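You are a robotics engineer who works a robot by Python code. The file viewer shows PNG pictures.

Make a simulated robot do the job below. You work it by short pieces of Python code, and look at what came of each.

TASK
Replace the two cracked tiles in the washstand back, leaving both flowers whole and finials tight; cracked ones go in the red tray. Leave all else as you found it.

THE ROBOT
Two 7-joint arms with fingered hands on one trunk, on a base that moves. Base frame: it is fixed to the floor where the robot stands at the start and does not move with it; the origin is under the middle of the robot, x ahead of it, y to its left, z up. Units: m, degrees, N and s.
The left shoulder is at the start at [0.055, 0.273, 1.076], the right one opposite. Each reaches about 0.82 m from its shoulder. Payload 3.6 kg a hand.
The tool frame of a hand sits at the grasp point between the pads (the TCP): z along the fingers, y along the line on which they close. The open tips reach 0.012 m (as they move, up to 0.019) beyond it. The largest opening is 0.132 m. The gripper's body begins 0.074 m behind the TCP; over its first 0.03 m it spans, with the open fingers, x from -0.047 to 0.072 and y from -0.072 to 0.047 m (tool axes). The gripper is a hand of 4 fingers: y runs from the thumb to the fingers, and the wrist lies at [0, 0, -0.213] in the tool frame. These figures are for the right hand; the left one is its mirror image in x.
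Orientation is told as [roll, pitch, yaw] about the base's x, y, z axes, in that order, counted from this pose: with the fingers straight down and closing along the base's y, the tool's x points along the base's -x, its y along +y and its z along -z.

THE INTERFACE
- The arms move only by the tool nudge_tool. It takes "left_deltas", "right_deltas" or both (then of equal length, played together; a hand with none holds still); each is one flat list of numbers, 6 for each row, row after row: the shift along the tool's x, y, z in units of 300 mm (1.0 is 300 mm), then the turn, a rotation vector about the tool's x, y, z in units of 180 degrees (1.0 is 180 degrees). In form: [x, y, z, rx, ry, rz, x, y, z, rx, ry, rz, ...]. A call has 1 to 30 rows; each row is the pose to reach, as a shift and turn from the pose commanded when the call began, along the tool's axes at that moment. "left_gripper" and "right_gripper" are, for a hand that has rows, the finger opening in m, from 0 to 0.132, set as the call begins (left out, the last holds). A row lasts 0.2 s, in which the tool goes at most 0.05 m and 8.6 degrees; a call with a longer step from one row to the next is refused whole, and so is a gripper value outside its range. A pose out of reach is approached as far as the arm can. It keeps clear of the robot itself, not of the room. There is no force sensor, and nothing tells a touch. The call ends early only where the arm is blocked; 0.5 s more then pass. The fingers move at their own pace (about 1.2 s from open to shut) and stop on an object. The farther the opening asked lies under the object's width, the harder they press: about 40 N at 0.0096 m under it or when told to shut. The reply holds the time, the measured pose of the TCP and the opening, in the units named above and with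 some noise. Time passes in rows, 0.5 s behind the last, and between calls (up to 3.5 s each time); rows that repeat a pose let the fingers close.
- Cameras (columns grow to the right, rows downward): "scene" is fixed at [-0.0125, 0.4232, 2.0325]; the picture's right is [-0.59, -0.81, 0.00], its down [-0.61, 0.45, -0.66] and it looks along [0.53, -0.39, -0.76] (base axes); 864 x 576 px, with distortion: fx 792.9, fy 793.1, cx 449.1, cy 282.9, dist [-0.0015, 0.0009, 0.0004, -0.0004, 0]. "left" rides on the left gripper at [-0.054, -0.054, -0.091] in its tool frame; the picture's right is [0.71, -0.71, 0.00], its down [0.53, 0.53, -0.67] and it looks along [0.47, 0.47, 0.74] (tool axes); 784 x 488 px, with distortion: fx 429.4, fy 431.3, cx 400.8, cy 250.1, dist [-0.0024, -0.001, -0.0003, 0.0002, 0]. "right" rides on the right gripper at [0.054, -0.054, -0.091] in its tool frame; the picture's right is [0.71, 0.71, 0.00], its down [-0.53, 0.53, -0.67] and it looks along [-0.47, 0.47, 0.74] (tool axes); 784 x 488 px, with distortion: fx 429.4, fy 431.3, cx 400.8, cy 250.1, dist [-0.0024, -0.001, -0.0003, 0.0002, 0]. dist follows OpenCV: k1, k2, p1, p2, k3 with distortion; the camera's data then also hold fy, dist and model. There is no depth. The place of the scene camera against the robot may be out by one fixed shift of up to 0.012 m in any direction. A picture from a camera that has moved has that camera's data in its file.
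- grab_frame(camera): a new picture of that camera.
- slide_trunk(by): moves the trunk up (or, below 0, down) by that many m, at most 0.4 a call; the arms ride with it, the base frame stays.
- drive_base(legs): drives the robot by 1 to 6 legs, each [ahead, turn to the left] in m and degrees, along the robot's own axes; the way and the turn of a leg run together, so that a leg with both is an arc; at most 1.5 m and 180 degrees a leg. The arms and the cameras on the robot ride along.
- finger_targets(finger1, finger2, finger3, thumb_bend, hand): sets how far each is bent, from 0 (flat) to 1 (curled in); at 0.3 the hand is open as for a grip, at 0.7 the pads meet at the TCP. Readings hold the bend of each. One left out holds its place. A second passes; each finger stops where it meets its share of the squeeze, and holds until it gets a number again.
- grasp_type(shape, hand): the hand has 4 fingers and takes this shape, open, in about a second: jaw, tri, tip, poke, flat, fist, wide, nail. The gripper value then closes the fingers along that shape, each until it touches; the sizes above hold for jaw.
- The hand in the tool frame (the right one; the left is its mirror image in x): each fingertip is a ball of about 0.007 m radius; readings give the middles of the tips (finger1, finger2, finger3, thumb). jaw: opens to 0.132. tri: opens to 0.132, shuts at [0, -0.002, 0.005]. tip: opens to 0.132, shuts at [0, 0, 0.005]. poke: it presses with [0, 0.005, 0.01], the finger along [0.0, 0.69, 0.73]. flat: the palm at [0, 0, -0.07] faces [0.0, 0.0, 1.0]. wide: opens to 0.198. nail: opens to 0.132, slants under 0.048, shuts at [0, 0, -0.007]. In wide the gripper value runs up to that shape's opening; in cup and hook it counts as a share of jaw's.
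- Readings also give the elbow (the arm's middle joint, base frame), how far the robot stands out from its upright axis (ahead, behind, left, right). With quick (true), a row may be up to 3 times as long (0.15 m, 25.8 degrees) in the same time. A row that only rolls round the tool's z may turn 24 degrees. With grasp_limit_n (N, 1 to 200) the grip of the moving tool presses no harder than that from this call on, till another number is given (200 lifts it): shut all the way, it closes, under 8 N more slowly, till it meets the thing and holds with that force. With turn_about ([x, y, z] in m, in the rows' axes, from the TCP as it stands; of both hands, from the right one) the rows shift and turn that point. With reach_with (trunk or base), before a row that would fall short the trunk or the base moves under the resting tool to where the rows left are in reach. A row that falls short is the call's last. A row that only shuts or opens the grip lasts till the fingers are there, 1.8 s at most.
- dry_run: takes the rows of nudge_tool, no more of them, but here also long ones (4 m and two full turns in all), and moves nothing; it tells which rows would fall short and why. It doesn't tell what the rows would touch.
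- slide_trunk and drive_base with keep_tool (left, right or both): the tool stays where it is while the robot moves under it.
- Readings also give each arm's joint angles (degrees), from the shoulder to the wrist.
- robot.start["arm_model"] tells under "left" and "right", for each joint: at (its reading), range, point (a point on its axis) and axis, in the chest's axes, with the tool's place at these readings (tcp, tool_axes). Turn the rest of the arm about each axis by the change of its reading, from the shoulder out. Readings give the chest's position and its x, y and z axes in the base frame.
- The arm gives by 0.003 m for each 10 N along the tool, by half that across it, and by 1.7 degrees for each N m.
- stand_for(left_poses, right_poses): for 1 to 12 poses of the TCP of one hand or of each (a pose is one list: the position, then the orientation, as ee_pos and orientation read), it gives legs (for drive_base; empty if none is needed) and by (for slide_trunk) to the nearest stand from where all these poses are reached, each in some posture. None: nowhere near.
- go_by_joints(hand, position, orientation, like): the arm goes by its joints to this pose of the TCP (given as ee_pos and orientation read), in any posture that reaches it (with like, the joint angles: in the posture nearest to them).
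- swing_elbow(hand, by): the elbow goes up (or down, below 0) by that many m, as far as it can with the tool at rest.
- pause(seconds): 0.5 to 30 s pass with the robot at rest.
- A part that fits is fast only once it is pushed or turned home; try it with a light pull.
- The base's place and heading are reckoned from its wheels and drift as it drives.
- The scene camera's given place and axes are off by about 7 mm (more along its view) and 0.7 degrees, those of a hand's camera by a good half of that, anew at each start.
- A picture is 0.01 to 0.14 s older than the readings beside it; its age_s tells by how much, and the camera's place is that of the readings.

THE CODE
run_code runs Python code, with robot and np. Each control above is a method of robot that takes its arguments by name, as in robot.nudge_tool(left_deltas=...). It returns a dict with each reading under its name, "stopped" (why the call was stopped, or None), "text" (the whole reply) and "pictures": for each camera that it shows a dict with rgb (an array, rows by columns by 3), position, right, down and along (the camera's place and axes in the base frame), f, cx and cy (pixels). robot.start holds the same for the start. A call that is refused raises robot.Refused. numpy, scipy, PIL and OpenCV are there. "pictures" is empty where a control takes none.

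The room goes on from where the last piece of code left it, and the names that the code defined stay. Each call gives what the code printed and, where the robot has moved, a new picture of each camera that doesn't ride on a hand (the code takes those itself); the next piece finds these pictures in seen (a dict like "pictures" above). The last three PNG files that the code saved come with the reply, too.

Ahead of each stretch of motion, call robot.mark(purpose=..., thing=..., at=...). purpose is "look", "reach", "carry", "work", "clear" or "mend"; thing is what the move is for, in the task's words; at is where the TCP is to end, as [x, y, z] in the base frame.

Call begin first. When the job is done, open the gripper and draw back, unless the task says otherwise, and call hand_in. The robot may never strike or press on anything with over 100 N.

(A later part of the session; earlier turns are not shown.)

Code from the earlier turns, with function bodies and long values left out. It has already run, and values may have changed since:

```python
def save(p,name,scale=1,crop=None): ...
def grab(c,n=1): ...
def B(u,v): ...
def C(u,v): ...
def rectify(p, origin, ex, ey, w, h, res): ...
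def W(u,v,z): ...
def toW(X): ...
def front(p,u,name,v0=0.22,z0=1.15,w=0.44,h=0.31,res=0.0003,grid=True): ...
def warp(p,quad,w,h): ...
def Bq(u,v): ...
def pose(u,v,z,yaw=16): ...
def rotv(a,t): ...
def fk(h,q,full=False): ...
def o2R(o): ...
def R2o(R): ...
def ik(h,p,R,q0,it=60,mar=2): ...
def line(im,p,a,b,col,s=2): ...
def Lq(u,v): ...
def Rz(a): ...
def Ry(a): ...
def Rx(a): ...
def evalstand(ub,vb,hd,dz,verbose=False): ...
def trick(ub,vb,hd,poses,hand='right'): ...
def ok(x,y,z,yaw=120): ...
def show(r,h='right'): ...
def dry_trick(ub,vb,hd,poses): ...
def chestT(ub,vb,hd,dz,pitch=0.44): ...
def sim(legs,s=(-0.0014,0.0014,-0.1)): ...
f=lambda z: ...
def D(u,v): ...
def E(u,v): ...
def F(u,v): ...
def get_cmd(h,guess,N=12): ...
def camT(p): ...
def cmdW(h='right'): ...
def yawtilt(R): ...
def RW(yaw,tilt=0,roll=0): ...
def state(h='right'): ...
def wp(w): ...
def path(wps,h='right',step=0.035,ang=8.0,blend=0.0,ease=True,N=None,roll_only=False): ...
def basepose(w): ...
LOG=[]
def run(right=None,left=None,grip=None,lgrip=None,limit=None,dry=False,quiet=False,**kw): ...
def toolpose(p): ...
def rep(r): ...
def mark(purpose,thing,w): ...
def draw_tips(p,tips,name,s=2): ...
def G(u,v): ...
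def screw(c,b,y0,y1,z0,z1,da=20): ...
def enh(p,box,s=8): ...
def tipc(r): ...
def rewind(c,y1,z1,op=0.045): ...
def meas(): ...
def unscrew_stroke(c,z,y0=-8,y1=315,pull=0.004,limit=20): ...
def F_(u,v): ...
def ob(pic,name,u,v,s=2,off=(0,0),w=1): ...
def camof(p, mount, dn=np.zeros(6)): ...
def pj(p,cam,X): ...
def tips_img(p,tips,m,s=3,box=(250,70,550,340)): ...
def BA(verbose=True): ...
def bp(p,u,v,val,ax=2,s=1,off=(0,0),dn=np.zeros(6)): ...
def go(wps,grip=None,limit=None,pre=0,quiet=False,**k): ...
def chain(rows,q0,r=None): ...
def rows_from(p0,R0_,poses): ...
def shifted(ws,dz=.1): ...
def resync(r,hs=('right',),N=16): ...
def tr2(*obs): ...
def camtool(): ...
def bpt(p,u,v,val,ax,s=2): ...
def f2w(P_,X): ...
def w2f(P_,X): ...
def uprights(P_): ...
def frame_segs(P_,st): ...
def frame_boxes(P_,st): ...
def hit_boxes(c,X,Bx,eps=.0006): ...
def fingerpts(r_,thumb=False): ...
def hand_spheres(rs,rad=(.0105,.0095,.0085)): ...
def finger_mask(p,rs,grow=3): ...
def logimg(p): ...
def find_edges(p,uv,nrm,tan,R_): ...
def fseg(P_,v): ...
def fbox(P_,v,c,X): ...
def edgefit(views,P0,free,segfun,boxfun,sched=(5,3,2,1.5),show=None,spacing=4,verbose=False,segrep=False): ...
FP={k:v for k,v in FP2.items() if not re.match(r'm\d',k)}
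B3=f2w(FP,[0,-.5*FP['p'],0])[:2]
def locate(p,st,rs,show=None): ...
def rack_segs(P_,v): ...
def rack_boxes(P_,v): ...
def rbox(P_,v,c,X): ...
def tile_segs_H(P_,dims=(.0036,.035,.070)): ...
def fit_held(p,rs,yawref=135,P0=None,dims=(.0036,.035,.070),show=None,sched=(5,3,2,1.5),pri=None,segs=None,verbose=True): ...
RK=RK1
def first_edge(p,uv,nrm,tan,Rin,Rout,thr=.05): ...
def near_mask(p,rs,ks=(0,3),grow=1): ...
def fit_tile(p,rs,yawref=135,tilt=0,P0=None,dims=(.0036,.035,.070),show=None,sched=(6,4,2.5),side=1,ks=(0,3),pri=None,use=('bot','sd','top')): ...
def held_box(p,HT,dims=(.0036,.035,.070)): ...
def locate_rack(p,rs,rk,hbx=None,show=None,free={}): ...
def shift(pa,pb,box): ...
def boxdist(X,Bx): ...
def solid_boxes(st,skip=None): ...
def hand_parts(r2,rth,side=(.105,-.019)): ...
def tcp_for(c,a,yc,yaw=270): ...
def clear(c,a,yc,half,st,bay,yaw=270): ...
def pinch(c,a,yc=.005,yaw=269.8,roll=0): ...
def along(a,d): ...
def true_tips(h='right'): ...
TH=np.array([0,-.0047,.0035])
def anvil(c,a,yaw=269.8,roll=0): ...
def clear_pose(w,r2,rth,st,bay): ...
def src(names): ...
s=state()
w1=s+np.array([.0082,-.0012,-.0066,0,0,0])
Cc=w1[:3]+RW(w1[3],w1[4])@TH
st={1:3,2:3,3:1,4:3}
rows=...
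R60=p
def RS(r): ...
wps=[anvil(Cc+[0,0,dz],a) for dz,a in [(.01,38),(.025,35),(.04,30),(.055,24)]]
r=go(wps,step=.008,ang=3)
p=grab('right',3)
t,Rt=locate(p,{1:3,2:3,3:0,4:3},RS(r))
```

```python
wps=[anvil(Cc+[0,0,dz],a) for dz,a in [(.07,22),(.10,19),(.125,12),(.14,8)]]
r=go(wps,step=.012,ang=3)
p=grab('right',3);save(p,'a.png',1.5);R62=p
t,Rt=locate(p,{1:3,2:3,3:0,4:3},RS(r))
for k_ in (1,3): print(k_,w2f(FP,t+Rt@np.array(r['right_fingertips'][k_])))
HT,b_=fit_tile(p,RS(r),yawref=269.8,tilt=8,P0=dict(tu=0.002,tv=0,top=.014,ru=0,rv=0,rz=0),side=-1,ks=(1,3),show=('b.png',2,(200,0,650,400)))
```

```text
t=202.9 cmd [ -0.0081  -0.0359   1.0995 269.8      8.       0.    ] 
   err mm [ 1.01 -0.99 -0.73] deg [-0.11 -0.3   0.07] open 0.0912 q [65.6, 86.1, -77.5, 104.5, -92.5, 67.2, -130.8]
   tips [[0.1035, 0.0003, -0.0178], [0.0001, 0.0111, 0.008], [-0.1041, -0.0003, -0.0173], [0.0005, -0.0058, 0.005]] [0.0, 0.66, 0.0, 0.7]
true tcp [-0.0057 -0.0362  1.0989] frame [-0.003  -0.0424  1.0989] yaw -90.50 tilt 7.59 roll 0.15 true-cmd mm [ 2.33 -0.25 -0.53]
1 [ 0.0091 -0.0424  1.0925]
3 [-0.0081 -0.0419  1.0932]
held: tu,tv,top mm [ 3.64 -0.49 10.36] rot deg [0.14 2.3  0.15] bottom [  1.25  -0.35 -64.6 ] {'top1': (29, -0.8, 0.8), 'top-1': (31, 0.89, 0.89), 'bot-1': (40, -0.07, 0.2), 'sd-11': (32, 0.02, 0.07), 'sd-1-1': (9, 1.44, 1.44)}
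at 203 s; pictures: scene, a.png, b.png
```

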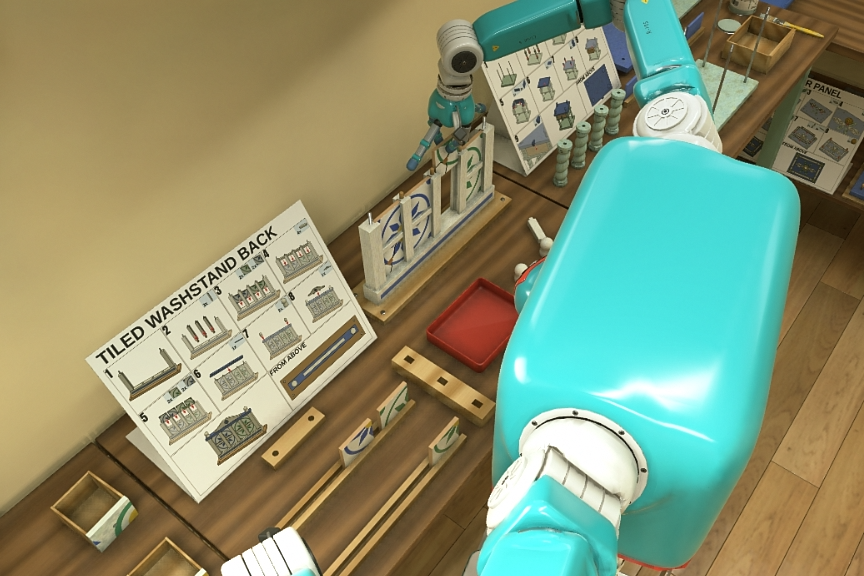

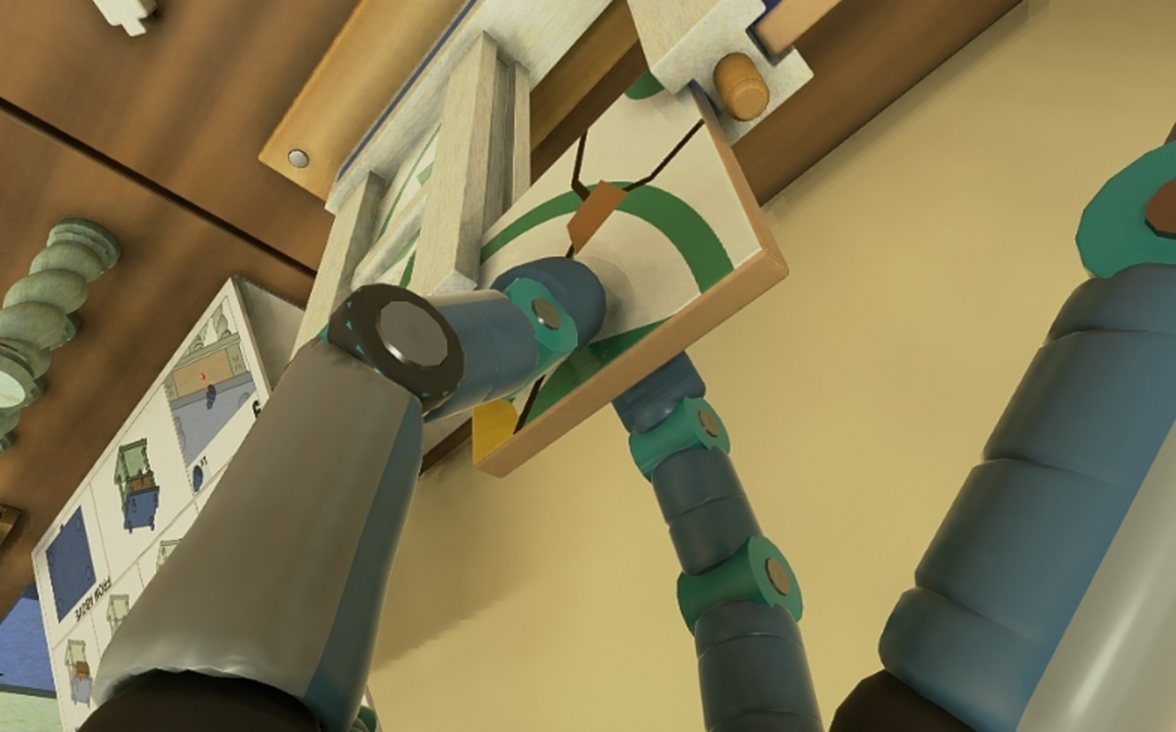

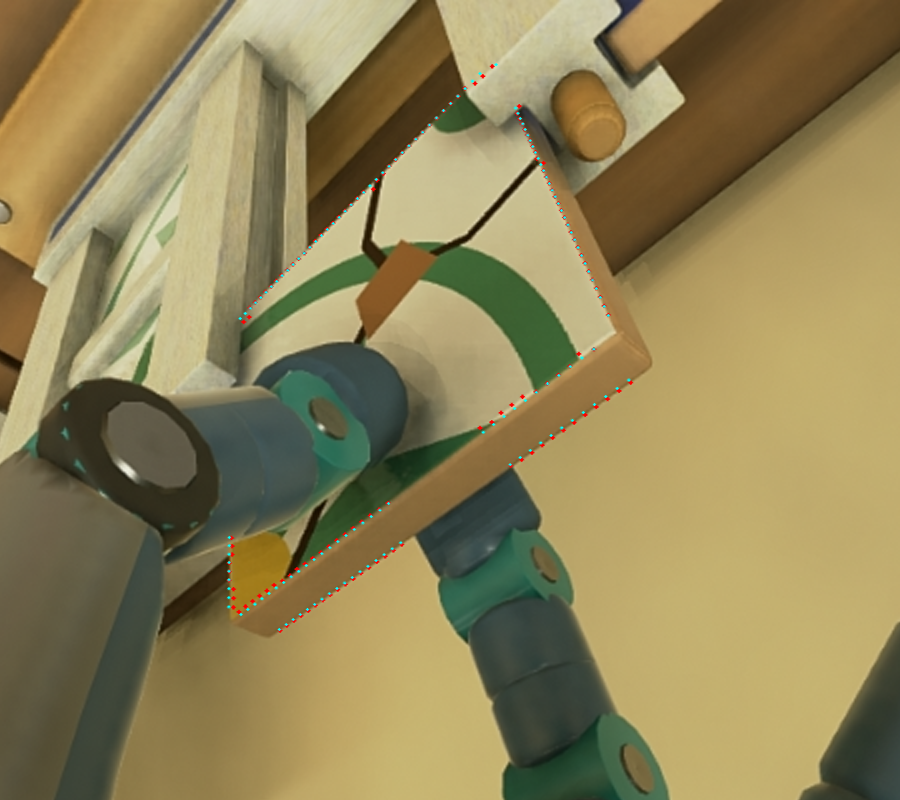

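```python
s=state()
wps=[(s[0],s[1],1.137,269.8,8,0),(-.09,0.0,1.135,245,5,5),(-.17,.07,1.07,205,0,22),(-.198,.112,.965,180,0,45)]
rows=path(wps,blend=[.006,.04,.04],step=.025)
run(rows,dry=True);print(chain(rows,LOG[-1]['right_joint angles']).round(0)[::2])
rows2=[wp(wps[-1]),wp((-.198,.12,.895,180,0,52))]
print(chain(rows+rows2,LOG[-1]['right_joint angles']).round(0)[-2:])
ps=grab('scene',3);save(ps,'b.png',5,(410,260,540,385))
```

```text
17 every row is in reach
[[  66.   87.  -77.  105.  -92.   68. -131.    0.]
 [  68.   90.  -76.  111.  -89.   70. -122.    0.]
 [  67.   94.  -75.  120.  -88.   68. -104.    0.]
 [  65.   95.  -76.  126.  -87.   62.  -86.    0.]
 [  61.   95.  -77.  130.  -88.   54.  -70.    0.]
 [  56.   94.  -79.  133.  -91.   45.  -56.    0.]
 [  49.   91.  -82.  131.  -93.   32.  -47.    0.]
 [  41.   86.  -84.  125.  -87.   19.  -50.    0.]
 [  33.   81.  -81.  120.  -72.   15.  -64.    0.]]
[[ 33.  81. -81. 120. -72.  15. -64.   0.]
 [ 13.  67. -62. 103. -54.  23. -95.   0.]]
at 203 s; pictures: scene, b.png
```

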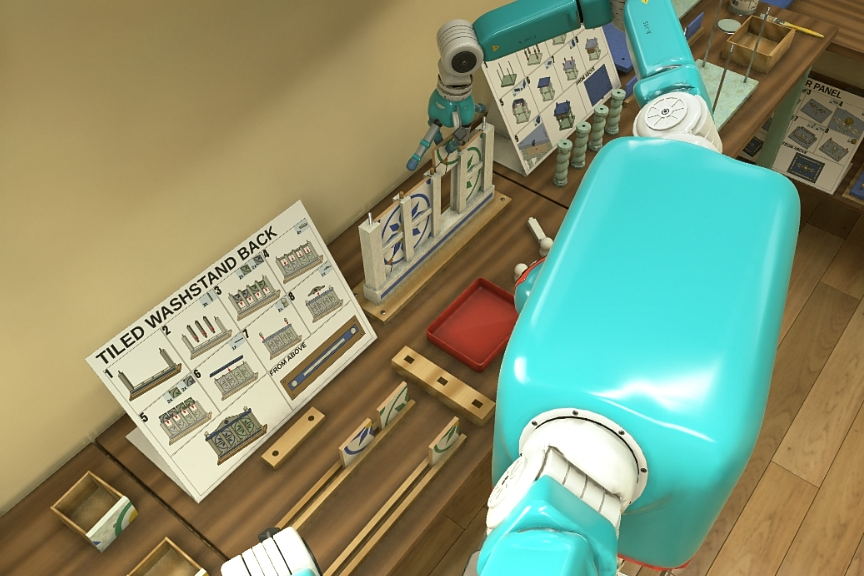

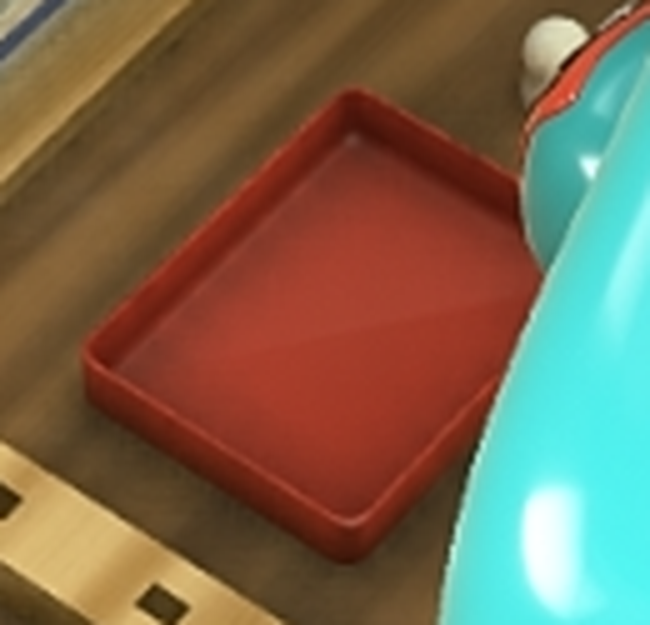

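```python
mark('carry','cracked green tile',(-.198,.12,.895))
r=run(rows)
p=grab('right',3);save(p,'a.png',1.5);R63=p
```

```text
t=206.6 cmd [ -0.198   0.112   0.965 180.      0.     45.   ] 
   err mm [-1.1  -0.12 -0.88] deg [-0.1  -0.08  0.04] open 0.0912 q [33.8, 80.9, -81.6, 120.1, -70.7, 14.3, -65.1]
   tips [[0.1035, 0.0003, -0.0178], [0.0001, 0.0111, 0.008], [-0.1041, -0.0003, -0.0173], [0.0005, -0.0058, 0.005]] [0.0, 0.66, 0.0, 0.7]
at 207 s; pictures: scene, a.png
```

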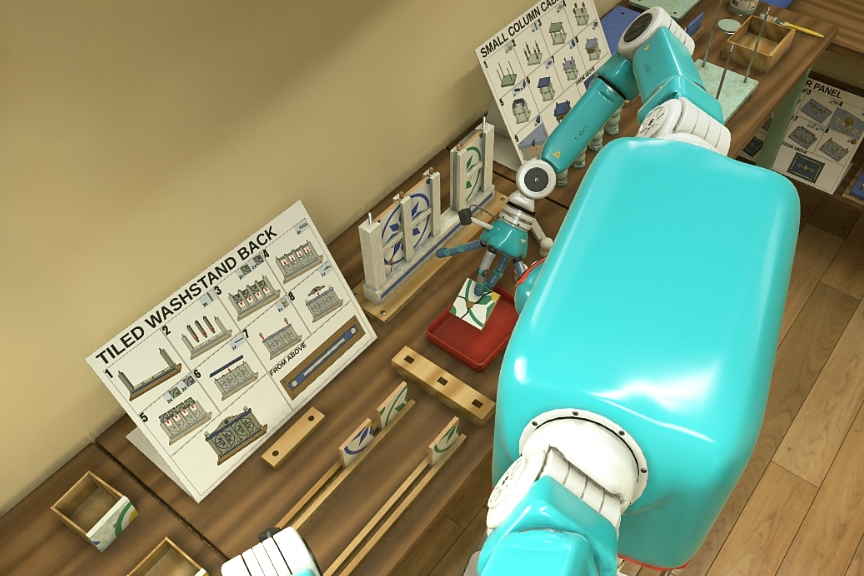

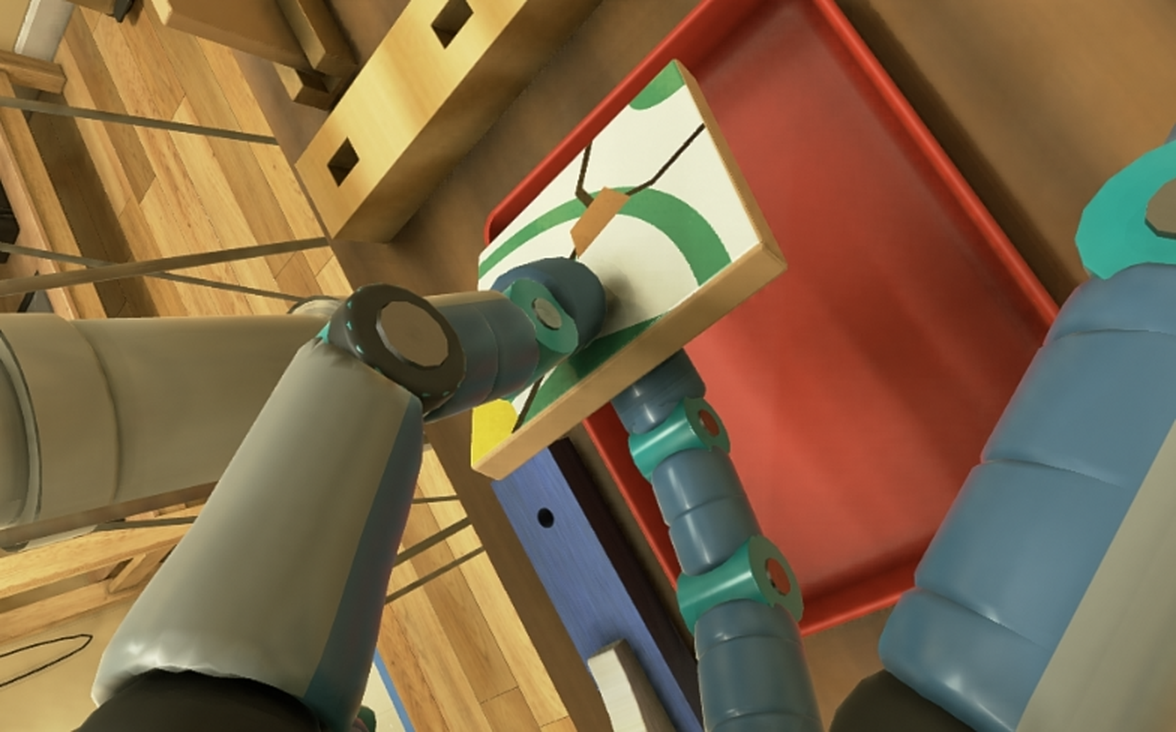

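```python
p=R63
for nm_,pts in dict(far=[(492,222),(690,12)],right=[(828,5),(1055,315)],near=[(810,627),(900,602)],left=[(588,430),(676,610)]).items():
    print(nm_,[bp(p,*q_,.879,s=1.5).round(4) for q_ in pts])
HT,b_=fit_tile(p,RS(r),yawref=269.8,tilt=8,P0=HT,side=-1,ks=(1,3))
im=np.clip((p['rgb'].astype(float)/255)**.7*255,0,255).astype('uint8');save(dict(rgb=im),'a.png',3,(400,0,784,488))
```

```text
far [array([-0.2543,  0.1945,  0.879 ]), array([-0.1618,  0.1963,  0.879 ])]
right [array([-0.1339,  0.169 ,  0.879 ]), array([-0.1354,  0.0733,  0.879 ])]
near [array([-0.23  ,  0.0295,  0.879 ]), array([-0.2034,  0.027 ,  0.879 ])]
left [array([-0.2626,  0.1136,  0.879 ]), array([-0.2675,  0.0492,  0.879 ])]
held: tu,tv,top mm [ 3.67 -0.43  9.29] rot deg [-0.36  2.78 -0.33] bottom [  0.73  -0.8  -65.64] {'top1': (25, -2.16, 2.16), 'top-1': (32, 0.53, 0.53), 'bot-1': (39, -0.1, 0.53), 'sd-11': (37, 0.07, 0.13), 'sd-1-1': (9, 0.7, 0.7)}
at 207 s; pictures: a.png
```

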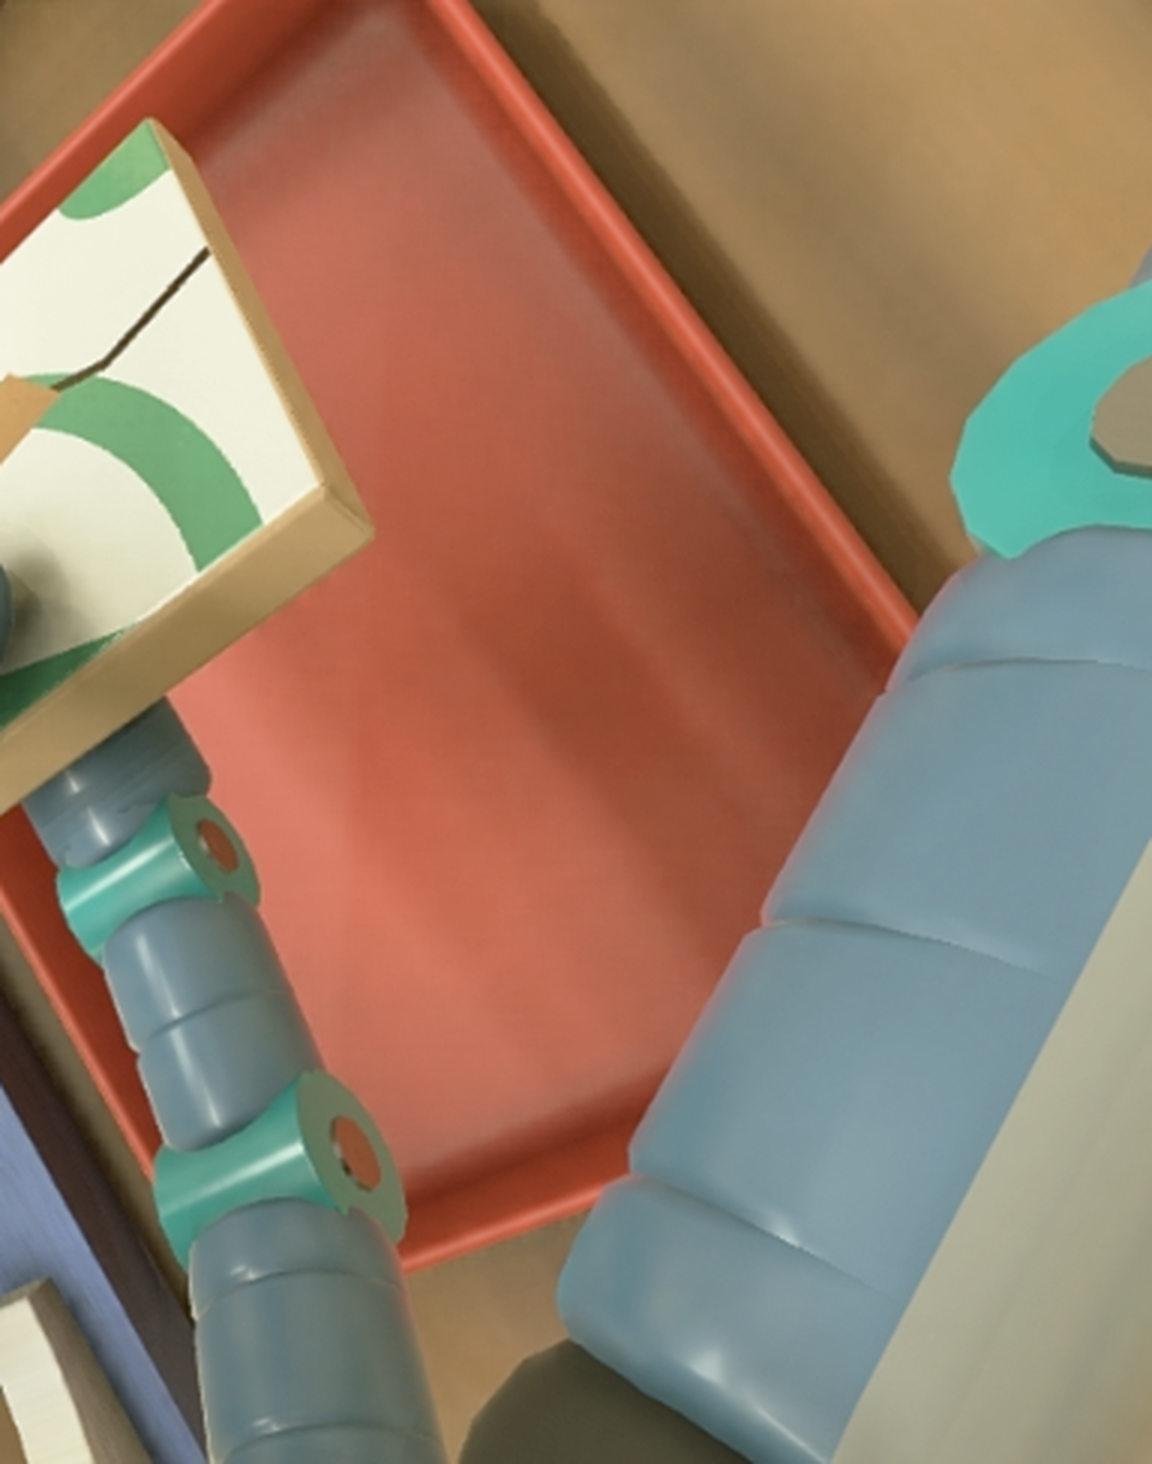

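```python
Rh=RW(269.8,8);_,T=tile_segs_H(HT,(.0036,.035,.070))
tile_tool=np.array([Rh.T@T(a_*.0036,b__*.035,HT['top']-c_*.07) for a_ in(-1,1) for b__ in(-1,1) for c_ in(0,1)]);print(tile_tool.round(4))
ENV=[([-.263,.026,.85],[-.135,.031,.879]),([-.263,.192,.85],[-.135,.197,.879]),([-.265,.026,.85],[-.26,.197,.879]),([-.138,.026,.85],[-.133,.197,.879]),([-.263,.026,.85],[-.135,.197,.855]),
     ([-.203,-.05,.85],[-.177,-.022,.893]),([-.325,-.26,.85],[-.29,.125,.87]),([-.32,-.17,.85],[-.298,.035,.91]),([-.05,-.21,.85],[.05,.22,.866]),([-.024,-.19,.85],[.02,.2,1.085])]
def envclear(w,r2,rth,E=None):
    Rh=RW(*w[3:6]);return {k:round(1e3*float((boxdist(np.array(w[:3])+P_[:,:3]@Rh.T,E or ENV)-P_[:,3]).min()),1) for k,P_ in hand_parts(r2,rth,(.104,-.017)).items()}
def traypose(roll,vb=.176,zf=.856,u=-.199):
    X=tile_tool@RW(180,0,roll).T;i=np.argmin(X[:,2]);return wp((u,vb-X[:,1].max(),zf-X[i,2],180,0,roll))
for ro in (45,50,54,58):
    w=traypose(ro);print(w.round(4),envclear(w,.011,.006),envclear(w,.02,.02)['back'])
```

```text
[[-0.0353  0.0011 -0.0046]
 [-0.0358 -0.012   0.0642]
 [ 0.0347  0.0012 -0.0041]
 [ 0.0342 -0.0119  0.0647]
 [-0.0354  0.0082 -0.0032]
 [-0.0358 -0.0049  0.0655]
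 [ 0.0346  0.0083 -0.0027]
 [ 0.0342 -0.0048  0.066 ]]
[ -0.199    0.1218   0.8993 180.       0.      45.    ] {'back': 23.1, 'thumb': 37.5, 'side': 34.3, 'sidetip': 34.3, 'palm_cyl': 40.0, 'palm_box': 40.0, 'cam': 91.0} 17.4
[ -0.199    0.1188   0.8947 180.       0.      50.    ] {'back': 16.7, 'thumb': 33.6, 'side': 28.7, 'sidetip': 28.7, 'palm_cyl': 27.7, 'palm_box': 27.7, 'cam': 91.0} 10.4
[ -0.199    0.1167   0.8909 180.       0.      54.    ] {'back': 11.4, 'thumb': 30.3, 'side': 23.9, 'sidetip': 23.9, 'palm_cyl': 17.7, 'palm_box': 17.7, 'cam': 91.0} 4.7
[ -0.199    0.1148   0.8869 180.       0.      58.    ] {'back': 6.1, 'thumb': 26.8, 'side': 18.9, 'sidetip': 18.9, 'palm_cyl': 7.8, 'palm_box': 7.8, 'cam': 85.6} -1.1
at 207 s; pictures: none, as the robot has not moved
```

```python
wT=traypose(48,vb=.178,zf=.8575);print(wT,envclear(wT,.031,.03))
r=go([wT+[0,0,.012,0,0,0],wT],step=.016)
p=grab('right',2);save(p,'a.png',1.2);R64=p
mark('clear','cracked green tile',wT+[0,-.01,.06,0,0,0])
r=robot.finger_targets(finger2=0.56,thumb_bend=.58,hand='right');LOG.append(r);print(r['right_fingertips'],r['right_bend'])
p=grab('right',2);save(p,'b.png',1.2);R65=p
```

```text
[ -0.199    0.122    0.8981 180.       0.      48.    ] {'back': 8.5, 'thumb': 52.4, 'side': 32.5, 'sidetip': 32.5, 'palm_cyl': 34.6, 'palm_box': 34.6, 'cam': 91.0}
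t=208.0 cmd [ -0.199    0.122    0.8981 180.       0.      48.    ] 
   err mm [-1.41 -0.26 -0.97] deg [ 0.07  0.08 -0.26] open 0.0912 q [21.2, 69.5, -72.3, 107.3, -62.7, 16.9, -82.1]
   tips [[0.1035, 0.0003, -0.0178], [0.0001, 0.0111, 0.008], [-0.1041, -0.0003, -0.0173], [0.0005, -0.0058, 0.005]] [0.0, 0.66, 0.0, 0.7]
[[0.1035, 0.0003, -0.0178], [0.0, 0.0367, 0.0105], [-0.1041, -0.0003, -0.0173], [-0.0008, -0.0274, 0.0048]] [0.0, 0.51, 0.0, 0.58]
at 209 s; pictures: scene, a.png, b.png
```

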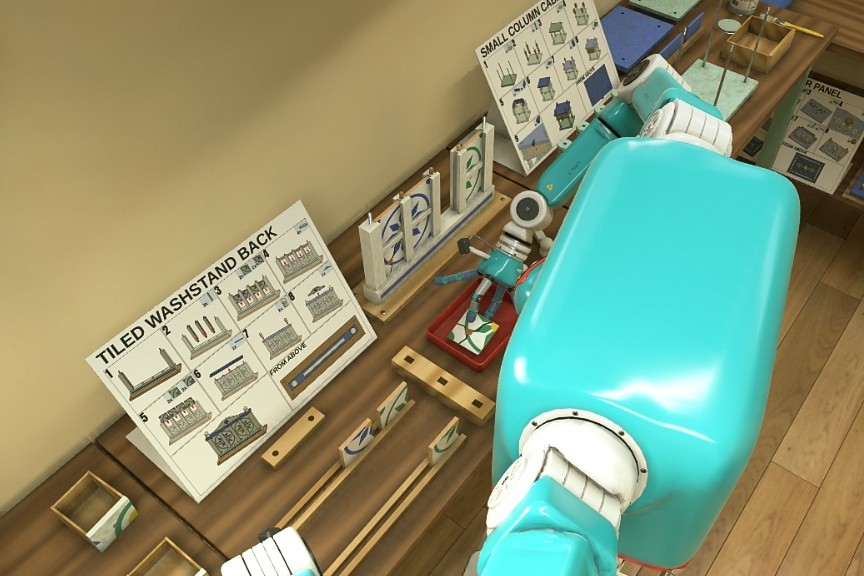

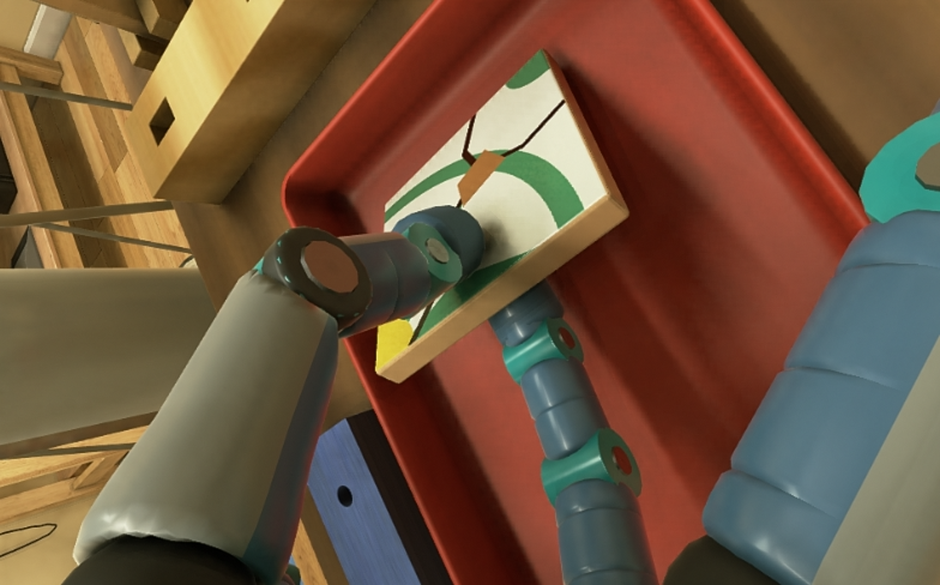

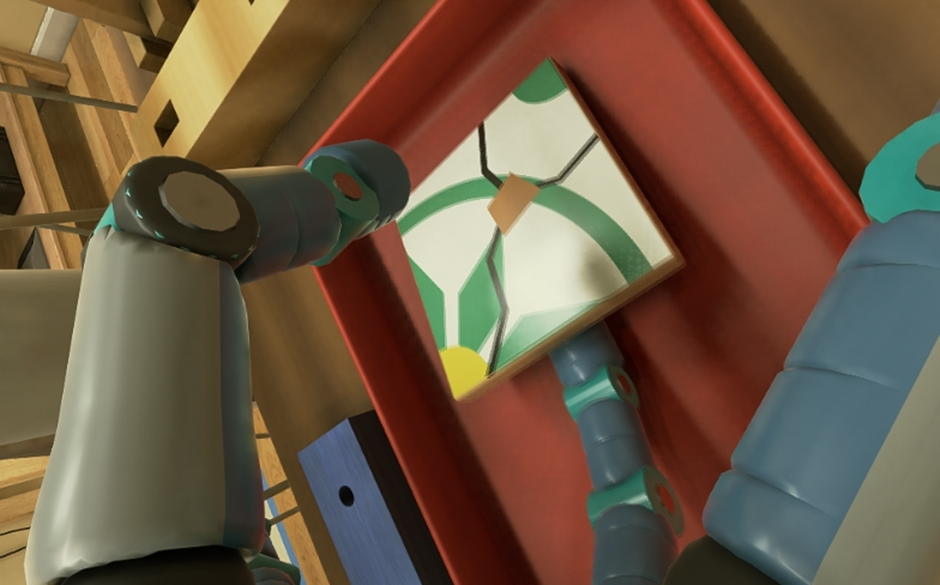

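```python
s=state()
wps=[s+[0,-.022,.001,0,0,0],s+[0,-.026,.03,0,0,-6],s+[0,-.01,.075,10,0,-18]]
for w in path(wps,blend=.004,step=.02): print(w.round(3),min(envclear(w,.037,.028).values()))
r=go(wps,blend=.004,step=.02)
p=grab('right',2);save(p,'b.png',1.2);R66=p
```

```text
[ -0.199   0.114   0.898 180.      0.     48.   ] 5.1
[ -0.199   0.099   0.903 180.      0.     47.088] 1.9
[ -0.199   0.097   0.92  180.      0.     43.636] 18.1
[ -0.199   0.099   0.937 181.888   0.     39.734] 34.2
[ -0.199   0.105   0.952 185.415   0.     35.502] 52.7
[ -0.199   0.11    0.968 188.942   0.     31.27 ] 65.3
[ -0.199   0.112   0.973 190.      0.     30.   ] 65.6
t=212.7 cmd [ -0.199    0.112    0.9731 190.       0.      30.    ] 
   err mm [ 0.43 -1.34 -1.76] deg [-0.26  0.08  0.15] open 0.0943 q [45.5, 80.3, -87.5, 127.9, -114.5, 28.5, -24.1]
   tips [[0.1035, 0.0003, -0.0178], [-0.0002, 0.0289, 0.0049], [-0.1041, -0.0003, -0.0173], [-0.0008, -0.0274, 0.0048]] [0.0, 0.56, 0.0, 0.57]
at 213 s; pictures: scene, b.png
```

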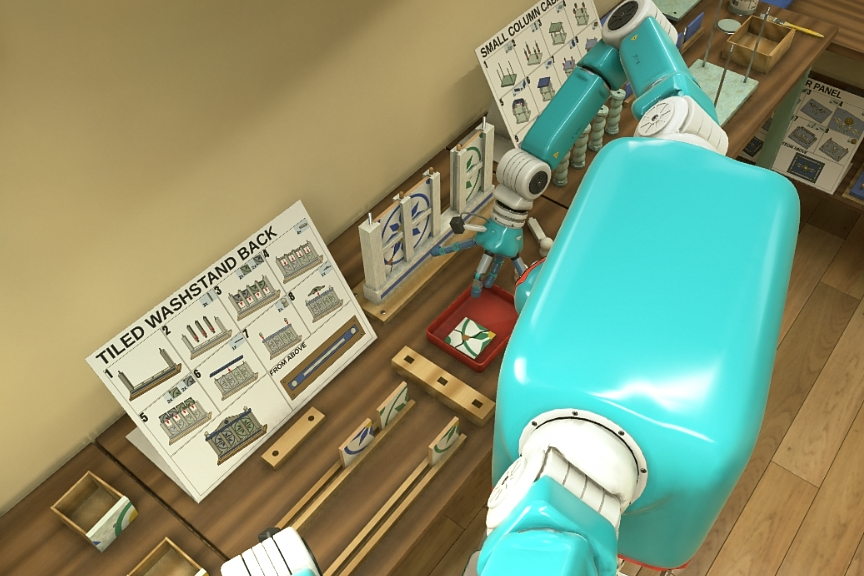

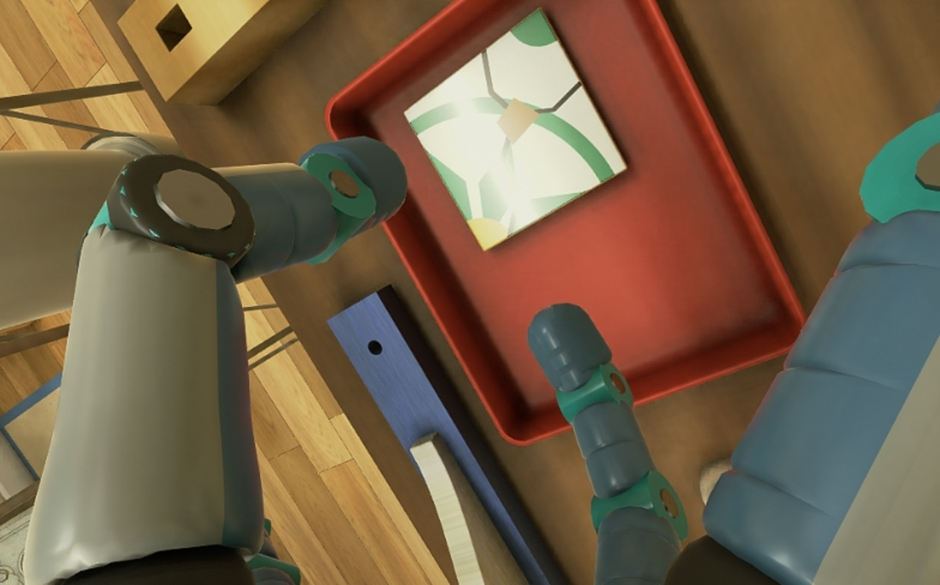

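```python
print(RK); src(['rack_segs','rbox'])
GS=np.array([-.306,.3594,.9227])
wA=anvil((GS[0]-.0096,GS[1],GS[2]+.035),6)
wps=[(-.235,.23,1.0,230,2,14),wA]
rows=path(wps,blend=.06,step=.03);run(rows,dry=True);print(chain(rows,LOG[-1]['right_joint angles']).round(0)[::2])
wG=anvil((GS[0]-.0096,GS[1],GS[2]-.015),6);print(wA,wG)
run(rows+[wG],dry=True)
```

```text
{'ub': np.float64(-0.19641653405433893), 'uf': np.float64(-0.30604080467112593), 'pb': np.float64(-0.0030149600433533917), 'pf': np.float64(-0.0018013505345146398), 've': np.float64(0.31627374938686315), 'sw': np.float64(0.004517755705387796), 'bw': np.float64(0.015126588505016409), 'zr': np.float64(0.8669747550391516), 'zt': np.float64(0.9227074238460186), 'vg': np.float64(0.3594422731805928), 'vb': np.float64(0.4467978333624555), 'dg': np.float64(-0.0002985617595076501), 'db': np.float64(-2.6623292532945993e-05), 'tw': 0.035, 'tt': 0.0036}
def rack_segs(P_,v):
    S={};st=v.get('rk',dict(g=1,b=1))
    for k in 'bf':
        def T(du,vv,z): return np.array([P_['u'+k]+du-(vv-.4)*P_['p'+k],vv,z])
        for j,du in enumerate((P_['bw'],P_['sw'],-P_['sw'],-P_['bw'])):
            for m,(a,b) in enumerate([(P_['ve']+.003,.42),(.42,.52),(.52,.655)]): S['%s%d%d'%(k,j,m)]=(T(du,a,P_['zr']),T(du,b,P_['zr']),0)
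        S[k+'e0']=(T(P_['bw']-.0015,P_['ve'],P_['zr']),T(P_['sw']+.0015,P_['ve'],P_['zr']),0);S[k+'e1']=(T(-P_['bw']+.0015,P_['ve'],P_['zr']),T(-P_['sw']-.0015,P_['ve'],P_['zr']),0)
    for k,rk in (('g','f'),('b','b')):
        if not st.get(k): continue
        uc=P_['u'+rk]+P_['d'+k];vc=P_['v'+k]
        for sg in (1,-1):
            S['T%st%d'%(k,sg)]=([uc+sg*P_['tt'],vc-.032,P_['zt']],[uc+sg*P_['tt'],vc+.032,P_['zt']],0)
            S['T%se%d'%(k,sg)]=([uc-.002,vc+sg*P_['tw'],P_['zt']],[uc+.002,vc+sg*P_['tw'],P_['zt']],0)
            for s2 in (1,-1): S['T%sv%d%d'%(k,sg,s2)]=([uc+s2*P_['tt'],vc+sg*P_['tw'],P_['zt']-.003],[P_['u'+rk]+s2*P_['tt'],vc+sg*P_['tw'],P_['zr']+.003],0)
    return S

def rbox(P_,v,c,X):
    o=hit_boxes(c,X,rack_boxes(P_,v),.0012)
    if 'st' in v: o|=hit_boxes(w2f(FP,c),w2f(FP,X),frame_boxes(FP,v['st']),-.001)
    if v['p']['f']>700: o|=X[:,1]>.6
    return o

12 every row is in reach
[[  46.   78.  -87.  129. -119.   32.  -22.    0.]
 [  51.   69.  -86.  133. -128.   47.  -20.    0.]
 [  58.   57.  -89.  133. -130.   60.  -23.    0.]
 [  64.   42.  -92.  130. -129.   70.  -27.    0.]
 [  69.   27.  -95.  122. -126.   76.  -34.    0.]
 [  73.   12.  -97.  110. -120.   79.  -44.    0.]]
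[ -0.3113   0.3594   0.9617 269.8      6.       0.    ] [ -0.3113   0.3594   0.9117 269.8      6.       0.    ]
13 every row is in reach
at 213 s; pictures: scene
```

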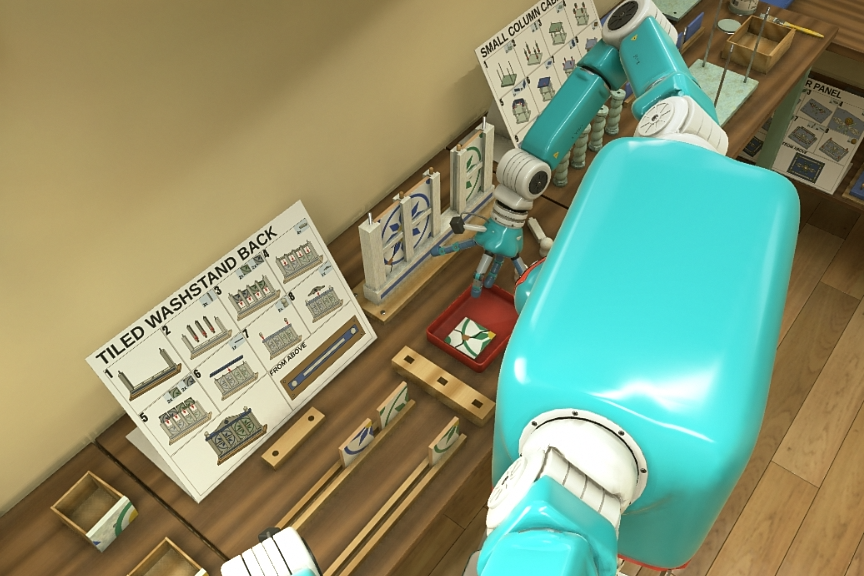

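```python
mark('reach','green spare tile',wG)
r=run(rows)
p=grab('right',3);save(p,'a.png',1.5);R67=p
t,Rt,P_=locate_rack(p,RS(r),dict(g=1,b=1),hbx=([-.202,.324,.86],[-.191,.398,.925]),free={'vg':.003,'dg':.002},show=None)
print(P_['vg'],P_['dg'])
```

```text
t=215.5 cmd [ -0.3113   0.3594   0.9617 269.8      6.      -0.    ] 
   err mm [-0.77 -2.37 -0.12] deg [ 0.   -0.05 -0.2 ] open 0.095 q [74.2, 9.7, -97.1, 108.3, -118.8, 79.3, -46.4]
   tips [[0.1035, 0.0003, -0.0178], [-0.0002, 0.0289, 0.0049], [-0.1041, -0.0003, -0.0173], [-0.0008, -0.0274, 0.0048]] [0.0, 0.56, 0.0, 0.57]
{'vg': '0.3580(0.1)', 'dg': '-0.0001(0.1)'}
  dn [ 0.57 -0.92 -1.21] [ 0.03  0.06 -0.06] 260 med|e| 0.52
true tcp [-0.3115  0.3561  0.9603] yaw -90.26 tilt 5.89 roll -0.18 true-cmd mm [-0.2  -3.29 -1.32]
0.3580237634768077 -6.835536909466055e-05
at 216 s; pictures: scene, a.png
```

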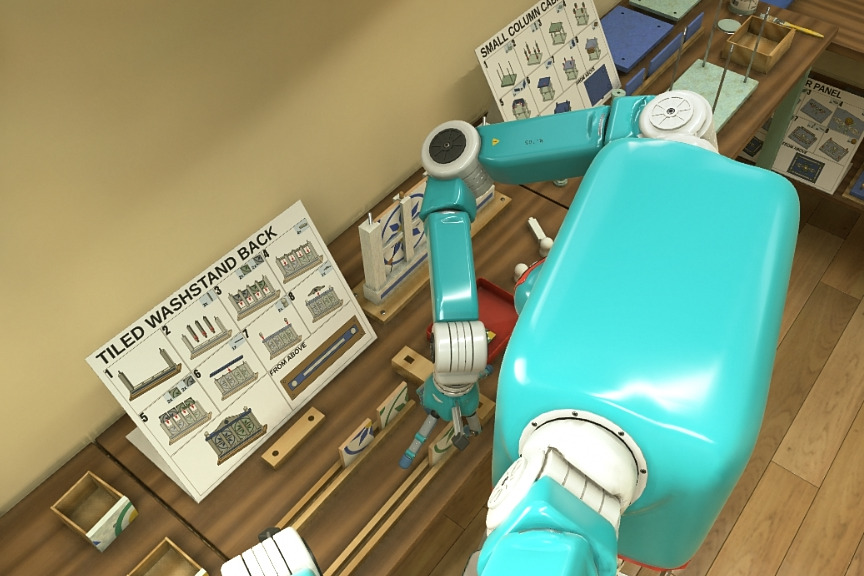

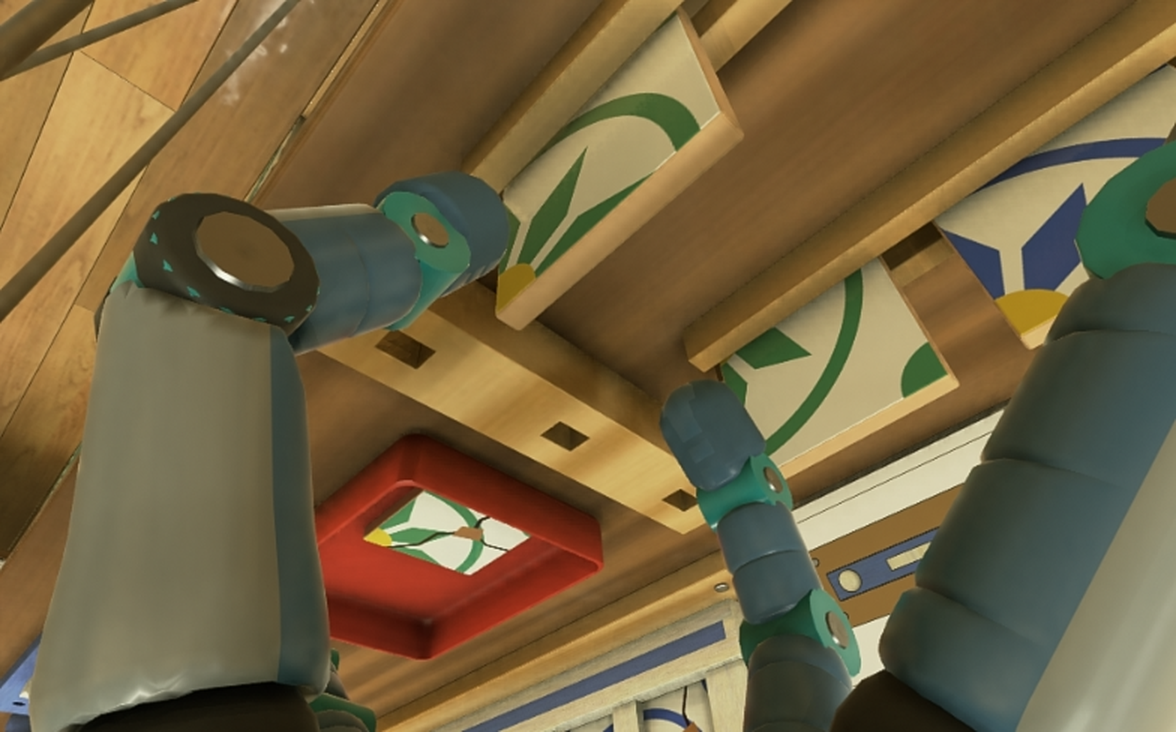

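```python
wG=wp((-.3098,.3606,.9166,269.8,6,0))
r=go([wG+[0,0,.015,0,0,0],wG],step=.018)
r=robot.finger_targets(finger2=0.70,thumb_bend=.715,hand='right');LOG.append(r);print(r['right_fingertips'],r['right_bend'])
p=grab('right',3);save(p,'a.png',1.5);R68=p
```

```text
t=216.8 cmd [ -0.3098   0.3606   0.9166 269.8      6.      -0.    ] 
   err mm [-0.82 -0.92 -2.12] deg [-0.14  0.01 -0.06] open 0.095 q [70.1, 7.5, -101.4, 101.7, -122.8, 75.0, -48.1]
   tips [[0.1035, 0.0003, -0.0178], [-0.0002, 0.0289, 0.0049], [-0.1041, -0.0003, -0.0173], [-0.0008, -0.0274, 0.0048]] [0.0, 0.56, 0.0, 0.57]
[[0.1035, 0.0003, -0.0178], [-0.0002, 0.01, 0.0075], [-0.1041, -0.0003, -0.0173], [-0.0002, -0.0069, 0.005]] [0.0, 0.67, 0.0, 0.7]
at 218 s; pictures: scene, a.png
```

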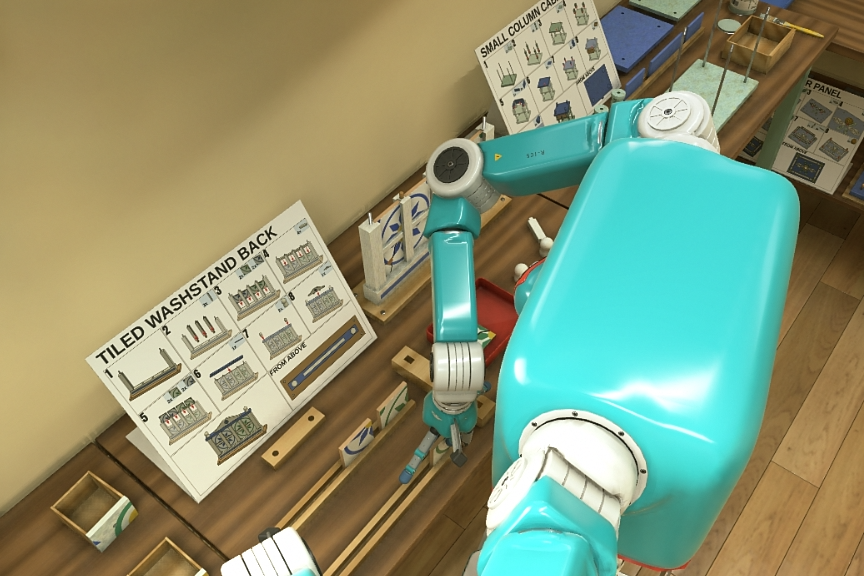

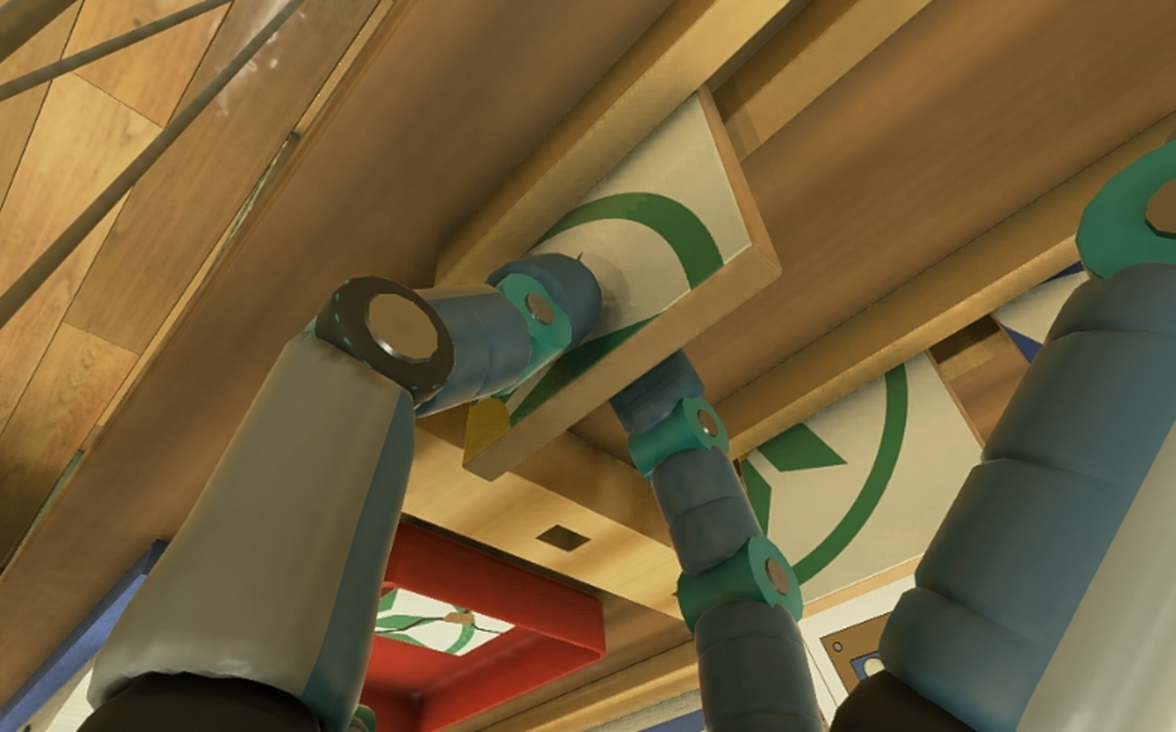

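```python
s=state()
wI=wp((B3[0]-.0038,B3[1]-.0003,1.138,269.8,6,0))
wps=[s+[0,0,.04,0,0,0],(-.24,.25,1.06,269.8,6,0),(-.075,.0,1.152,269.8,6,0),wI]
mark('carry','green spare tile',anvil(Cc,38))
r=go(wps,blend=[.015,.06,.04],step=.03)
p=grab('right',4);save(p,'a.png',1.5);R69=p
HT,b_=fit_tile(p,RS(r),yawref=269.8,tilt=6,P0=dict(tu=0.003,tv=0,top=.013,ru=0,rv=0,rz=0),side=-1,ks=(1,3),show=('b.png',2,(200,0,650,400)))
t,Rt=locate(p,{1:3,2:3,3:0,4:3},RS(r))
```

```text
t=222.8 cmd [ -0.0065  -0.0356   1.138  269.8      6.      -0.    ] 
   err mm [-0.63 -1.22 -0.54] deg [-0.15 -0.06 -0.13] open 0.0915 q [79.6, 88.0, -88.4, 104.0, -85.1, 69.5, -133.0]
   tips [[0.1035, 0.0003, -0.0178], [-0.0003, 0.008, 0.0072], [-0.1041, -0.0003, -0.0173], [-0.0004, -0.0083, 0.006]] [0.0, 0.68, 0.0, 0.7]
held: tu,tv,top mm [ 1.82 -0.88 13.74] rot deg [ 0.1  -1.83  0.12] bottom [  3.62  -0.78 -61.23] {'top1': (1, -0.04, 0.04), 'bot-1': (35, -0.0, 0.06), 'sd-11': (40, 0.0, 0.1), 'sd-1-1': (12, -0.32, 1.15)}
true tcp [-0.0061 -0.0356  1.1384] frame [-0.0033 -0.0418  1.1384] yaw -90.61 tilt 5.63 roll -0.08 true-cmd mm [0.48 0.03 0.35]
at 223 s; pictures: scene, a.png, b.png
```

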